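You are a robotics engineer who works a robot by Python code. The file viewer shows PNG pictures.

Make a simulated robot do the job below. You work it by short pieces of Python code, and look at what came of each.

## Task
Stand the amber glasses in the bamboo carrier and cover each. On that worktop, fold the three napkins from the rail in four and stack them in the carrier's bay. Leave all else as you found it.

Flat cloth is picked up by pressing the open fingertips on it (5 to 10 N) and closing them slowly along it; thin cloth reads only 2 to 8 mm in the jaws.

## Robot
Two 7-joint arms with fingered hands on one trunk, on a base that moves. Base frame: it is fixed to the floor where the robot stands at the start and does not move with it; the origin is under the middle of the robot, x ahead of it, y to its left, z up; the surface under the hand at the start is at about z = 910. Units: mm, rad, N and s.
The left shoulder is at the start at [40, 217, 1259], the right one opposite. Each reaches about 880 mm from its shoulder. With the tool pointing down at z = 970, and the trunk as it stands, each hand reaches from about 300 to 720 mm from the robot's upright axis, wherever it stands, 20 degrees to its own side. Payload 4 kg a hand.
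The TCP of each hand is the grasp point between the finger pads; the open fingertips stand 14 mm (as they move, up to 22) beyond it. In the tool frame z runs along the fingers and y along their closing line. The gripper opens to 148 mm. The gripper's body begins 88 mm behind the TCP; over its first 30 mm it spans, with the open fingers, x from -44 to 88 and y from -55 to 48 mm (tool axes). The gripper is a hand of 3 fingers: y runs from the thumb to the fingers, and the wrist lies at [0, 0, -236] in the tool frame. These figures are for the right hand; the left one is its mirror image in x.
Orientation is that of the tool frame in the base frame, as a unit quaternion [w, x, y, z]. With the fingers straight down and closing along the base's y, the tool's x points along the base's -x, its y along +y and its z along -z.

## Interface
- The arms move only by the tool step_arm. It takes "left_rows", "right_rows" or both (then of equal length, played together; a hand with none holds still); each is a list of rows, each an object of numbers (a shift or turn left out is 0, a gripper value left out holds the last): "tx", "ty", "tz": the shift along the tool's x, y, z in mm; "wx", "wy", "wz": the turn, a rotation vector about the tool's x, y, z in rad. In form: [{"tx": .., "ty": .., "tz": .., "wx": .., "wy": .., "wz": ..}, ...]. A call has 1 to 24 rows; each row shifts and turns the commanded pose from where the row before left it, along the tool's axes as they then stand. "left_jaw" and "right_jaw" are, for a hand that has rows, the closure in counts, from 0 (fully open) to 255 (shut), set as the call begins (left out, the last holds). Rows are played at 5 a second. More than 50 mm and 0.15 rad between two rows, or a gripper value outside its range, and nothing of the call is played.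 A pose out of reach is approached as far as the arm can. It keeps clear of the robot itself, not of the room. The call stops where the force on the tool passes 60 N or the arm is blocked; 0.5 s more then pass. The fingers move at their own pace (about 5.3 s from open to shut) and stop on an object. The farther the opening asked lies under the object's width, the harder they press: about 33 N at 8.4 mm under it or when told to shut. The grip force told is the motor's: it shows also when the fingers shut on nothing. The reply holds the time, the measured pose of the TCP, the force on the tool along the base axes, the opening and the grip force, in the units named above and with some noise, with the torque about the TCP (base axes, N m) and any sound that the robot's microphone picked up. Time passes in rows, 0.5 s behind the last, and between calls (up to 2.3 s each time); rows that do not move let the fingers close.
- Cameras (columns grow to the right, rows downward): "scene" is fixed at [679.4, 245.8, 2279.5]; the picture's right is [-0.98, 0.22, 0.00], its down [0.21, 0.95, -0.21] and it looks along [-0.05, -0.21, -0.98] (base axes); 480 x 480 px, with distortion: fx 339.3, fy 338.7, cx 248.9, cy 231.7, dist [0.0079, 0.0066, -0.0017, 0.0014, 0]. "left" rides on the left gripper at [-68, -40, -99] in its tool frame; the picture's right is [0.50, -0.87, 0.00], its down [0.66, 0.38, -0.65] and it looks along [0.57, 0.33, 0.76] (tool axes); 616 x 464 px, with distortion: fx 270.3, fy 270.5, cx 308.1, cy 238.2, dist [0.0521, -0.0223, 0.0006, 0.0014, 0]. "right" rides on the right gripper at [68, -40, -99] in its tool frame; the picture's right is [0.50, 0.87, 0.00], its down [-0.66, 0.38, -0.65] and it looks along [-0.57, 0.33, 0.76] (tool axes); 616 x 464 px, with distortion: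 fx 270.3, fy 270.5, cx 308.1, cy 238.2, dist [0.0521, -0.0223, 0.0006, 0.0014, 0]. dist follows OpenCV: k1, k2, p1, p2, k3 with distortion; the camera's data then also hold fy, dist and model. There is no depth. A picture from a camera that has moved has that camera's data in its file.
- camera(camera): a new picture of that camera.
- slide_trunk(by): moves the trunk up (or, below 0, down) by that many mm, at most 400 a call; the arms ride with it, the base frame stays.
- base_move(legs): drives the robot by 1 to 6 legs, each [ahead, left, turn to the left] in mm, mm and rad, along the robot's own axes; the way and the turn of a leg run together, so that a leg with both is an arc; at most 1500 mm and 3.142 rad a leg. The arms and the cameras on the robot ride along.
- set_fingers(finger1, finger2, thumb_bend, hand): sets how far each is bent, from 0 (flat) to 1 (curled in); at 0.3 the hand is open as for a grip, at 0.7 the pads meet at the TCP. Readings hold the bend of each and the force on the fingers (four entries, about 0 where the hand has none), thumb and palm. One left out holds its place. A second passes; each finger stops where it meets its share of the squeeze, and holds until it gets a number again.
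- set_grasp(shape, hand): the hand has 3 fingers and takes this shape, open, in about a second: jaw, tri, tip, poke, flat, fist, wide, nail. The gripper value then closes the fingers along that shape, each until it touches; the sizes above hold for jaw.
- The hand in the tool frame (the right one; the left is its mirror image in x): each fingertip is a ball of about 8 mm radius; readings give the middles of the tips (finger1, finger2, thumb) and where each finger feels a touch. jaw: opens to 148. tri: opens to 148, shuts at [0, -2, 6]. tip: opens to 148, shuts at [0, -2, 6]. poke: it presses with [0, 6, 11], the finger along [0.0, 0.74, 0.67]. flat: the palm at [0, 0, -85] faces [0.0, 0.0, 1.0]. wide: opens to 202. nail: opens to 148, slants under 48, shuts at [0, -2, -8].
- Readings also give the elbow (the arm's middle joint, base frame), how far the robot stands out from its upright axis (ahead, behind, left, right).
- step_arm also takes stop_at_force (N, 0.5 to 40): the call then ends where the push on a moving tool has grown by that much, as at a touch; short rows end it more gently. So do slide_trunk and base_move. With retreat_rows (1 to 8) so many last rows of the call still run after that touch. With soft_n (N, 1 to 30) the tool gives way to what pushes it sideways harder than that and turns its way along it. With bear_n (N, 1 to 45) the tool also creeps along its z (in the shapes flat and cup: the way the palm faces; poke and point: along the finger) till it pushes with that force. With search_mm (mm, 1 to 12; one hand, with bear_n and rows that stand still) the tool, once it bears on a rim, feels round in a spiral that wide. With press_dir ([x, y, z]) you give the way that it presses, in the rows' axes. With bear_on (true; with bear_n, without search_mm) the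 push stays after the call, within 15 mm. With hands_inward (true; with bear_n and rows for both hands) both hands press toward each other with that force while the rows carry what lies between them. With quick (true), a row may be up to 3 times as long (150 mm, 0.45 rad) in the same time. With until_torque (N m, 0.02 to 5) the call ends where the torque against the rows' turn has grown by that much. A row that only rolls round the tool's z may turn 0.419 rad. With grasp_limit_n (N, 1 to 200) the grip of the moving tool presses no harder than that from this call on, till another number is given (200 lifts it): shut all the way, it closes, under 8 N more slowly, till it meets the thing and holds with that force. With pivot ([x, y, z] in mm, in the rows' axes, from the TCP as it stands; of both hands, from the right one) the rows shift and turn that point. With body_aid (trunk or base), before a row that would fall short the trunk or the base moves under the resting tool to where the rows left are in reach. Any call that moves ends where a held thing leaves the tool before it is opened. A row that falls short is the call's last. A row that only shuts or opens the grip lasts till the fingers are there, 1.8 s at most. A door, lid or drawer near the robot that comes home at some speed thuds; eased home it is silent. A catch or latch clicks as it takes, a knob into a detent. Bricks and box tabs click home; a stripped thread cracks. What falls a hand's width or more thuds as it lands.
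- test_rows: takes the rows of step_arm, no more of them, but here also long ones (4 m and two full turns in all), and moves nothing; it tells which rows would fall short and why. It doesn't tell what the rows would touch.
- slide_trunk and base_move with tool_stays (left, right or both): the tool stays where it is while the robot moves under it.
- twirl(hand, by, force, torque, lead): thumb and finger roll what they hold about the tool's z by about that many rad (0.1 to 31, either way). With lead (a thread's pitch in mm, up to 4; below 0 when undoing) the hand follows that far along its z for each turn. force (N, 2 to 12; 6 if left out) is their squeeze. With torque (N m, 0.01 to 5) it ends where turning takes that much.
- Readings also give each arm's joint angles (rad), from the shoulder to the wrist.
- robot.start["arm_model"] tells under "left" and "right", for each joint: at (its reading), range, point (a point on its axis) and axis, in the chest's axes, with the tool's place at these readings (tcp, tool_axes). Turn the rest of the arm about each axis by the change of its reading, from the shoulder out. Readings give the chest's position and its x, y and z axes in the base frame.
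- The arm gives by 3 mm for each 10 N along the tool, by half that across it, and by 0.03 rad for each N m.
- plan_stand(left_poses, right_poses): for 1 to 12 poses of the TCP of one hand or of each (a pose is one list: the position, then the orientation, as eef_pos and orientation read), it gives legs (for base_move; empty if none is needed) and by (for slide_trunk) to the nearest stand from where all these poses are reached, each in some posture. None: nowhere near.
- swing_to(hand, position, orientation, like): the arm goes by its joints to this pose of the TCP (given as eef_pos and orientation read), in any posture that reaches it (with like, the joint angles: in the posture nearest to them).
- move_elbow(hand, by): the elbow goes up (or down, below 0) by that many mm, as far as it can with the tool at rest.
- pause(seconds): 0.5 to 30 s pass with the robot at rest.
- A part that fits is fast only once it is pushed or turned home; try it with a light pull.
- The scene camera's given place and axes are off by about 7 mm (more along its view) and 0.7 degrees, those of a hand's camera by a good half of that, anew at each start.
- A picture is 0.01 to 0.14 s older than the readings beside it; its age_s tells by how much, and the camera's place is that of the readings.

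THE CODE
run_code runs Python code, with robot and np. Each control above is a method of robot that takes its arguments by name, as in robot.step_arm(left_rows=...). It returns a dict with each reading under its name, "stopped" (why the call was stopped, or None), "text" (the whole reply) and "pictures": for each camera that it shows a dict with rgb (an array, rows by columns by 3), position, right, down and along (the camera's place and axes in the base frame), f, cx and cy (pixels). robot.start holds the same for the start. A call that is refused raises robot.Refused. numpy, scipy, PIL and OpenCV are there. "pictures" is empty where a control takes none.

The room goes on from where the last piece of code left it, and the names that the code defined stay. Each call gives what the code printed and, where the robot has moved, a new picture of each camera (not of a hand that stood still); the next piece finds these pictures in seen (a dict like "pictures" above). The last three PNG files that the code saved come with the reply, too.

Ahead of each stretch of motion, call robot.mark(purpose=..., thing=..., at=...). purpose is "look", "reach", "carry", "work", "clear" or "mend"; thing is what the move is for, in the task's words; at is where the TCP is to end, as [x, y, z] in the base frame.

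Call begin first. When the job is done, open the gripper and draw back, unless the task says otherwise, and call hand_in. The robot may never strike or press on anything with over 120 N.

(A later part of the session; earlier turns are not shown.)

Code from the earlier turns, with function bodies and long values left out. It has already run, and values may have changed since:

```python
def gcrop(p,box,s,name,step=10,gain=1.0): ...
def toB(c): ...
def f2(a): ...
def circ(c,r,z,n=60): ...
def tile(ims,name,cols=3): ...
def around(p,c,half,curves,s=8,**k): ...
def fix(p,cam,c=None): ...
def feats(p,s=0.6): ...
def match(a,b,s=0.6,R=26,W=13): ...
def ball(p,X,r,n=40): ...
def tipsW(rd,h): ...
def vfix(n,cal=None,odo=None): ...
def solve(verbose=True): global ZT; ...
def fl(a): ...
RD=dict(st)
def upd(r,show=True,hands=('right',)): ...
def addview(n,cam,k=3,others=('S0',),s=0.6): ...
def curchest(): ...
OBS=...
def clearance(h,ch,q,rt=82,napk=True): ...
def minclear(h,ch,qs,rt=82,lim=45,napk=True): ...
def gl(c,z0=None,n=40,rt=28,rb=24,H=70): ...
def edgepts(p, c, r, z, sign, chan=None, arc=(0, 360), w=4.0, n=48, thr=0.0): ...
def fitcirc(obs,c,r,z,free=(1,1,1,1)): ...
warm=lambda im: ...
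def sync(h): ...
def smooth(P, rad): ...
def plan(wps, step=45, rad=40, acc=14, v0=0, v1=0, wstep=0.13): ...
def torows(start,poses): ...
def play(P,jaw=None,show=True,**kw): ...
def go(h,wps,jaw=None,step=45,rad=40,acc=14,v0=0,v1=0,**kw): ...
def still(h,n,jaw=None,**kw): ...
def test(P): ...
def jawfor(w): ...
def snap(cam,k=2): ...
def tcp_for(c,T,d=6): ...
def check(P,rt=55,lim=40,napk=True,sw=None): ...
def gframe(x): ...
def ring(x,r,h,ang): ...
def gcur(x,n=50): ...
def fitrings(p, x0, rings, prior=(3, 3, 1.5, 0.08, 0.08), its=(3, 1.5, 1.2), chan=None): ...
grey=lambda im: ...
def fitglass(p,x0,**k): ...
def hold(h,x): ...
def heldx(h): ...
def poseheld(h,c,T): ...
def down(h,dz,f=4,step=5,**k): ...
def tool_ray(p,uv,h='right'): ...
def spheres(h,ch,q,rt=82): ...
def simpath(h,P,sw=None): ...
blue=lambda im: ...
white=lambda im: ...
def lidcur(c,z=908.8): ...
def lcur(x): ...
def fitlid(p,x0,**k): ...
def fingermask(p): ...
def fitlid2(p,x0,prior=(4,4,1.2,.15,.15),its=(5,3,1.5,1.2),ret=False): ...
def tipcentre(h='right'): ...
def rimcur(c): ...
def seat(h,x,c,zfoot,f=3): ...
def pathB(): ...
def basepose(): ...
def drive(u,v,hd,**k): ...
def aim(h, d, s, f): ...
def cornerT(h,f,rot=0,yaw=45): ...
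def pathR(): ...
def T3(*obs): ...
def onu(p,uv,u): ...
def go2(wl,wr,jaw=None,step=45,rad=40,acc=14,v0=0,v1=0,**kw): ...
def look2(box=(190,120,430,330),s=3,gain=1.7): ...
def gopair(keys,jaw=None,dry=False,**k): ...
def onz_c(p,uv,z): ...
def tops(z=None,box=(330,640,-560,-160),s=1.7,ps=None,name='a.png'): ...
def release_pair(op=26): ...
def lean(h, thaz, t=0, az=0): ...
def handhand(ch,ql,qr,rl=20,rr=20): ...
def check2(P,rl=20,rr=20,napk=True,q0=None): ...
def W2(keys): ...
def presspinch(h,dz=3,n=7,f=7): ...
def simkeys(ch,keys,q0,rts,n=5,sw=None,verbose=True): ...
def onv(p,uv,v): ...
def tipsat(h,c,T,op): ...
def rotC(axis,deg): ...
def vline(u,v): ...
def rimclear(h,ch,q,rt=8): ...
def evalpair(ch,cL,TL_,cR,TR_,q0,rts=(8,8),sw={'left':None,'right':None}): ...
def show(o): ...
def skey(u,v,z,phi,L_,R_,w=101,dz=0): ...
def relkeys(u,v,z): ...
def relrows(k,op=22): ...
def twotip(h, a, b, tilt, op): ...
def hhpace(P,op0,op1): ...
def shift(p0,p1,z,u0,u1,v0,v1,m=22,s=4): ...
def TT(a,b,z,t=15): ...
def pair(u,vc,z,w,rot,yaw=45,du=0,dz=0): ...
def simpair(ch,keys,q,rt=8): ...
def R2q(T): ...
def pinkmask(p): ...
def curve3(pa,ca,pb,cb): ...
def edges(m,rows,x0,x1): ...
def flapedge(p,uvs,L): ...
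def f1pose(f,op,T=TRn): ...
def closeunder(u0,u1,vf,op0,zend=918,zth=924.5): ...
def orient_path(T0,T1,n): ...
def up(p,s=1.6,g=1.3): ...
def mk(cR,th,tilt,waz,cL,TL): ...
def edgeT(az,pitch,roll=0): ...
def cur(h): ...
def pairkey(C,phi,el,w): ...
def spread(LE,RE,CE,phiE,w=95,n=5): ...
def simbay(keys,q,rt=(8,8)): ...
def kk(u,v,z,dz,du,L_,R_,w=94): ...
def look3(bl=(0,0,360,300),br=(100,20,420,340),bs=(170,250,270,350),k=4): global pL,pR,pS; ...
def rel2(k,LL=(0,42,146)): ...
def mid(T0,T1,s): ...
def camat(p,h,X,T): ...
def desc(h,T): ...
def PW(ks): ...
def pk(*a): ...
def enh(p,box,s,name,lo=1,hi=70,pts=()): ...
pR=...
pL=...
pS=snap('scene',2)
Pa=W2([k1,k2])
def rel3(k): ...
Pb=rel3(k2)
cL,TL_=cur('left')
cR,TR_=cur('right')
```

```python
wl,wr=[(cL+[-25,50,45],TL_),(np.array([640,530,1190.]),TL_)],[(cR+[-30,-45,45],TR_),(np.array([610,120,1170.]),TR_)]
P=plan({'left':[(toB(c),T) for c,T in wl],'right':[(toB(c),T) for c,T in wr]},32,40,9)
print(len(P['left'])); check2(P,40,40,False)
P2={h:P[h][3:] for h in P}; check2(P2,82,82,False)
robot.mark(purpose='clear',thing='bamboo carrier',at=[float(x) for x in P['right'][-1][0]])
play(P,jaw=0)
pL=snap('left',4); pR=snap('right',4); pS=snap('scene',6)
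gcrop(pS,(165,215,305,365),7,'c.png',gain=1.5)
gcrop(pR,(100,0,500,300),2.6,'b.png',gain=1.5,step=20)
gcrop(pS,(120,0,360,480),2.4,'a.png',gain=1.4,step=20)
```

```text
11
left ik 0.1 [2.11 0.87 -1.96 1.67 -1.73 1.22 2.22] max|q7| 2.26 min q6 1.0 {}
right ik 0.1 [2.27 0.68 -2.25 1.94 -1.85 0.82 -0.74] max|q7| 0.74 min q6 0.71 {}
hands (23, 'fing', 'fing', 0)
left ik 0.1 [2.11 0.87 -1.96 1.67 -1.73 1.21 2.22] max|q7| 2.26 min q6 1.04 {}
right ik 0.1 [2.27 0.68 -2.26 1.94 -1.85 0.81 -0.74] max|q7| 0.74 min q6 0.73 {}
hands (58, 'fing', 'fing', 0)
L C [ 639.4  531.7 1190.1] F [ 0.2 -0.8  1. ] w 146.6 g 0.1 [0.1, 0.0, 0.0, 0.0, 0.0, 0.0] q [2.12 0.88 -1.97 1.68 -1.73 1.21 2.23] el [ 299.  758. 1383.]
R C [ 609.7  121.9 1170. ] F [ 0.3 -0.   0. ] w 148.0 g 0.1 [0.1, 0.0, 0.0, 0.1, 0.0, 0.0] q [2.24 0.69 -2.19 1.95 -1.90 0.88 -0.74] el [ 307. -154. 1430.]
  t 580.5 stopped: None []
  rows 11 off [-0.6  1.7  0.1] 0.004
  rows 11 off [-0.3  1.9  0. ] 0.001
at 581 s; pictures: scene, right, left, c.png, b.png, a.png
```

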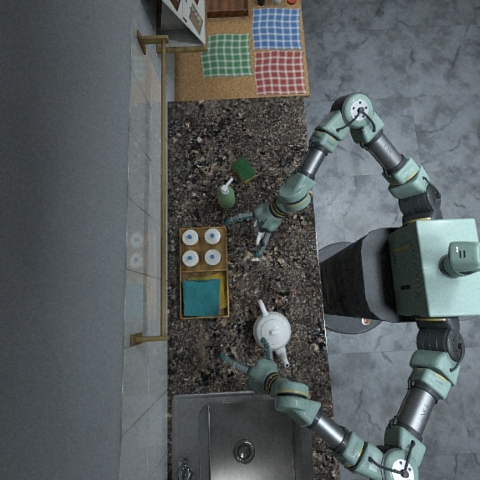

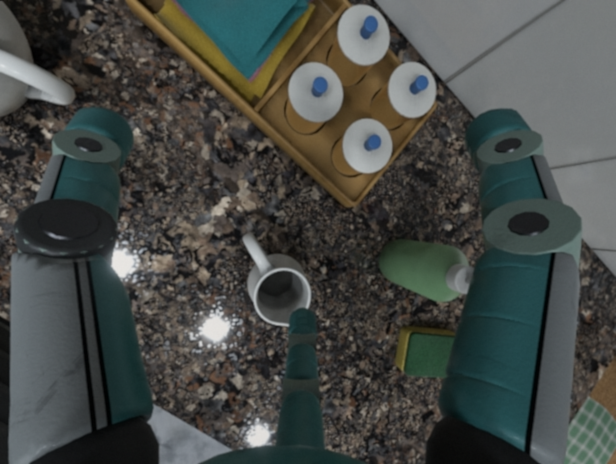

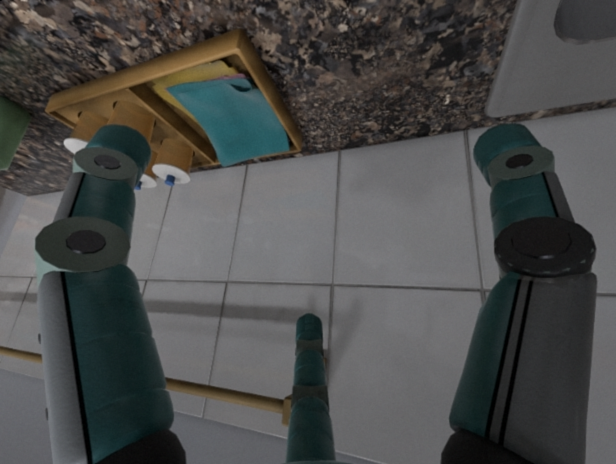

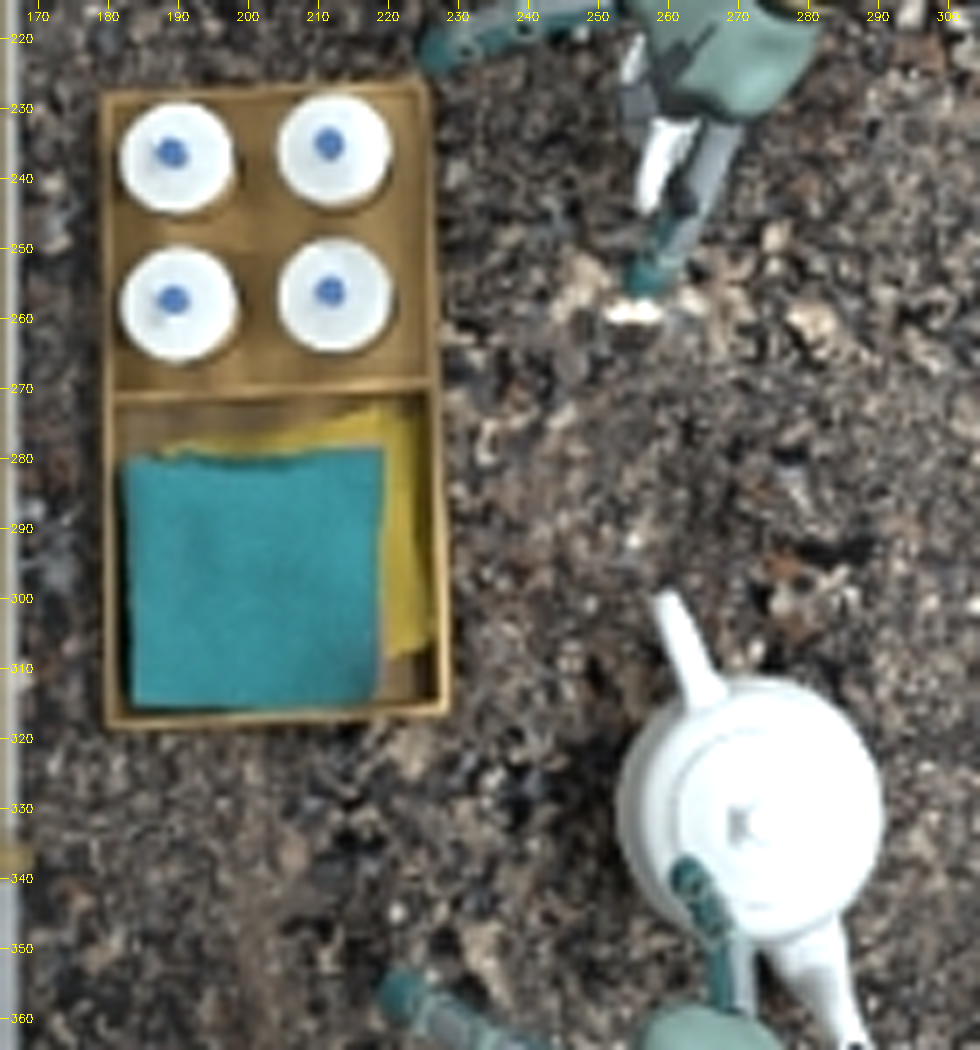

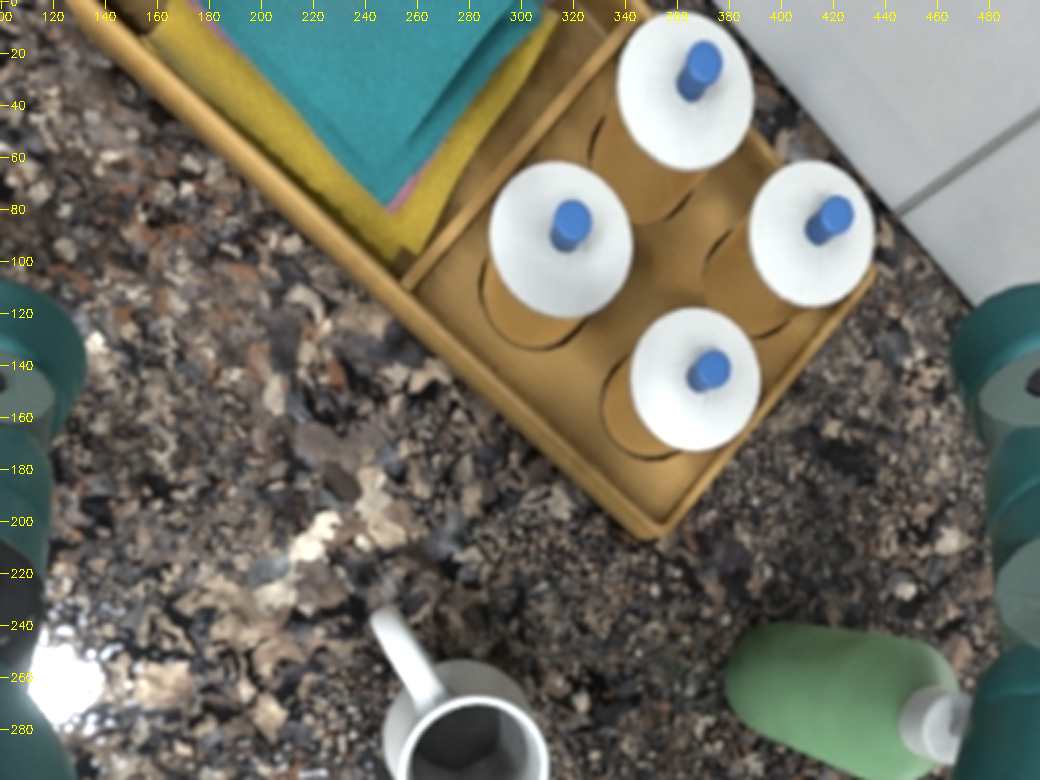

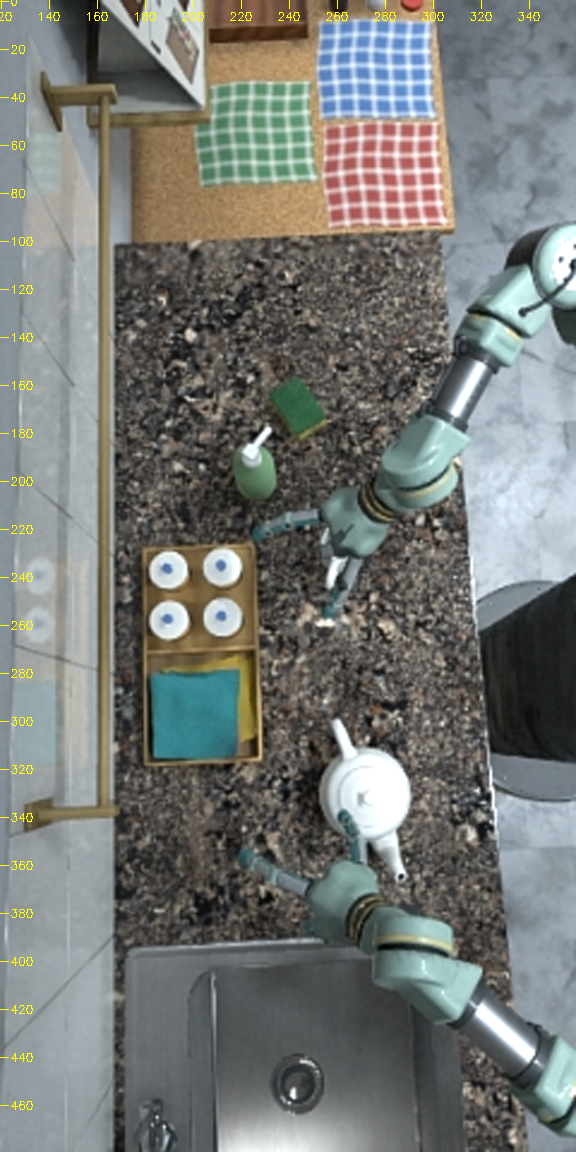

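```python
from PIL import Image
s0=np.array(robot.start['pictures']['scene']['rgb']).astype(float); s1=np.array(pS['rgb']).astype(float)
def cr(a): return np.array(Image.fromarray(np.clip(a[0:480,120:360]*1.35,0,255).astype(np.uint8)).resize((576,1152),Image.BICUBIC))
Image.fromarray(np.hstack([cr(s0),cr(s1)])).save('a.png')
gcrop(pL,(30,10,330,210),3.6,'b.png',gain=1.8,step=20)
```

```text
at 581 s; pictures: a.png, b.png
```

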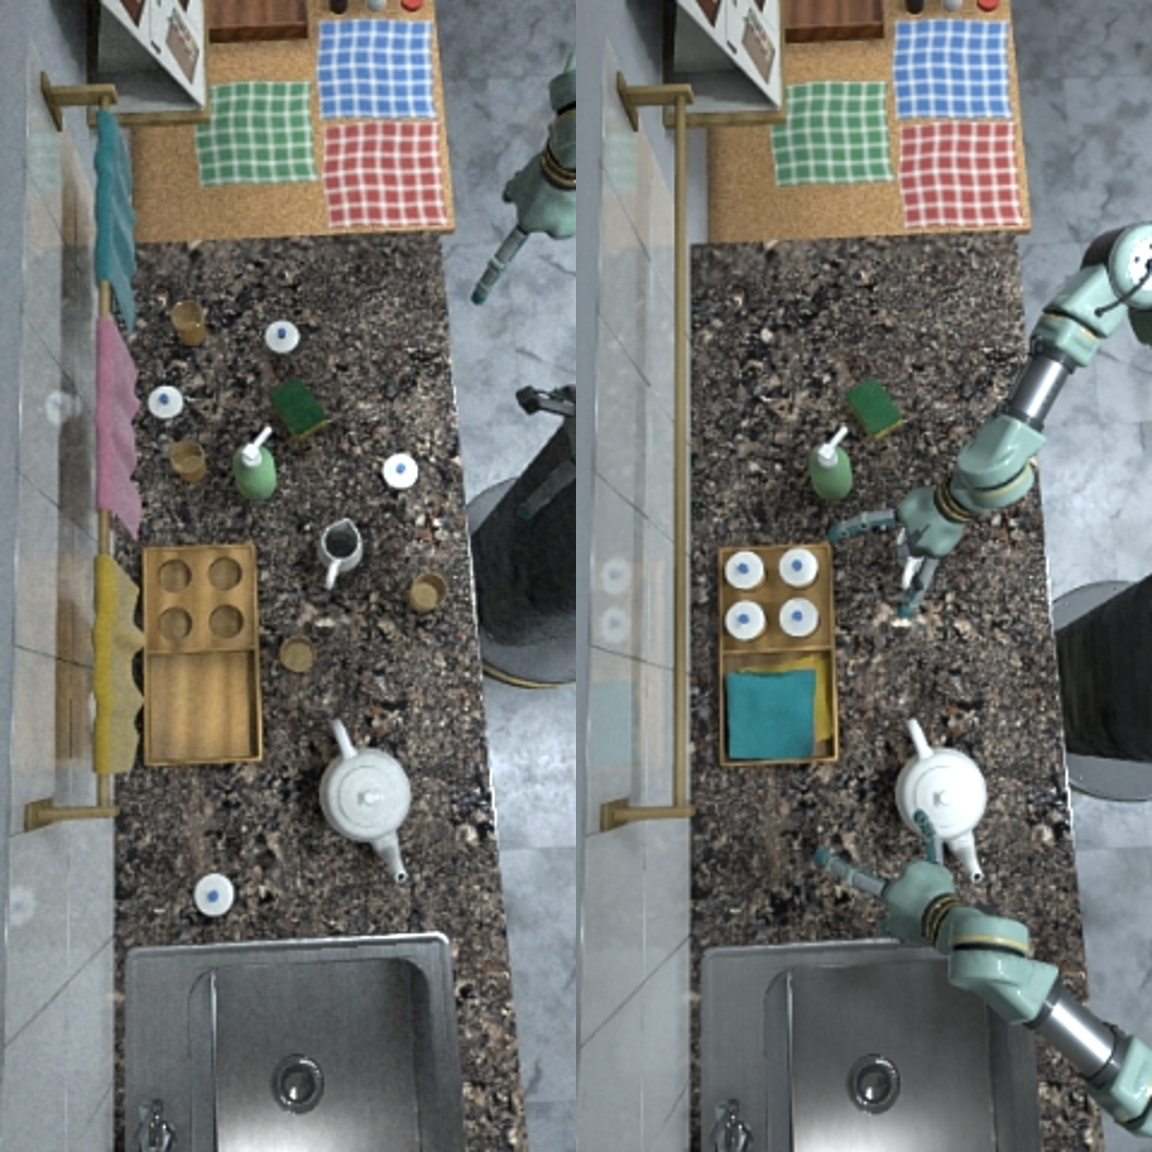

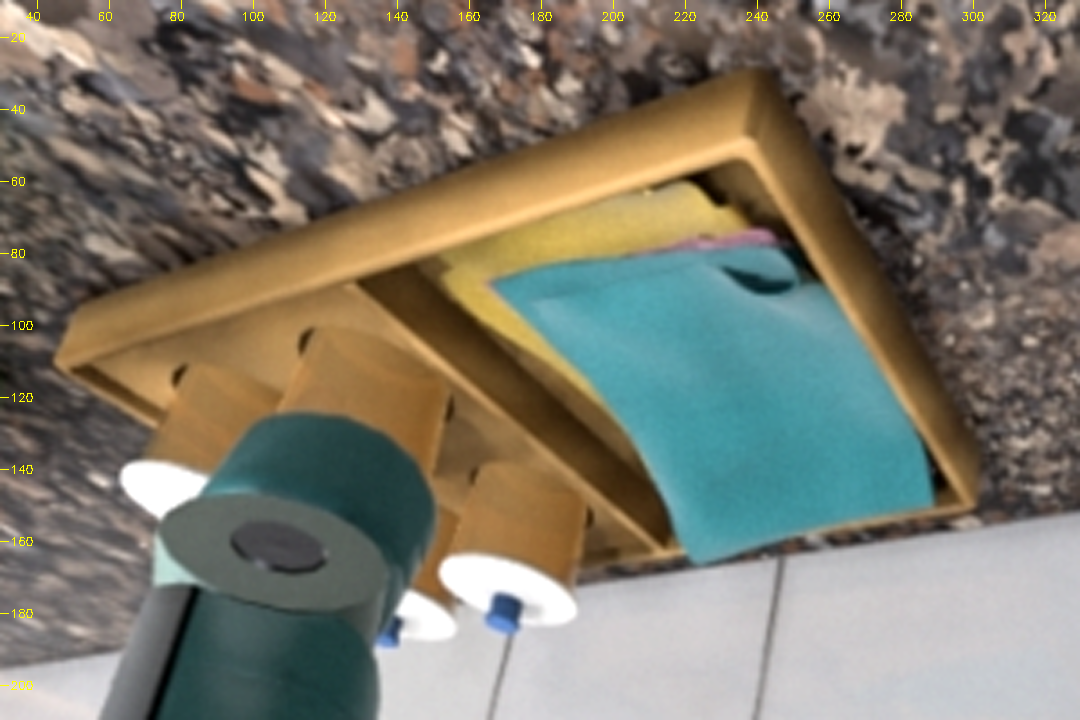

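Request:
hand_in()

```text
Handed in.
```

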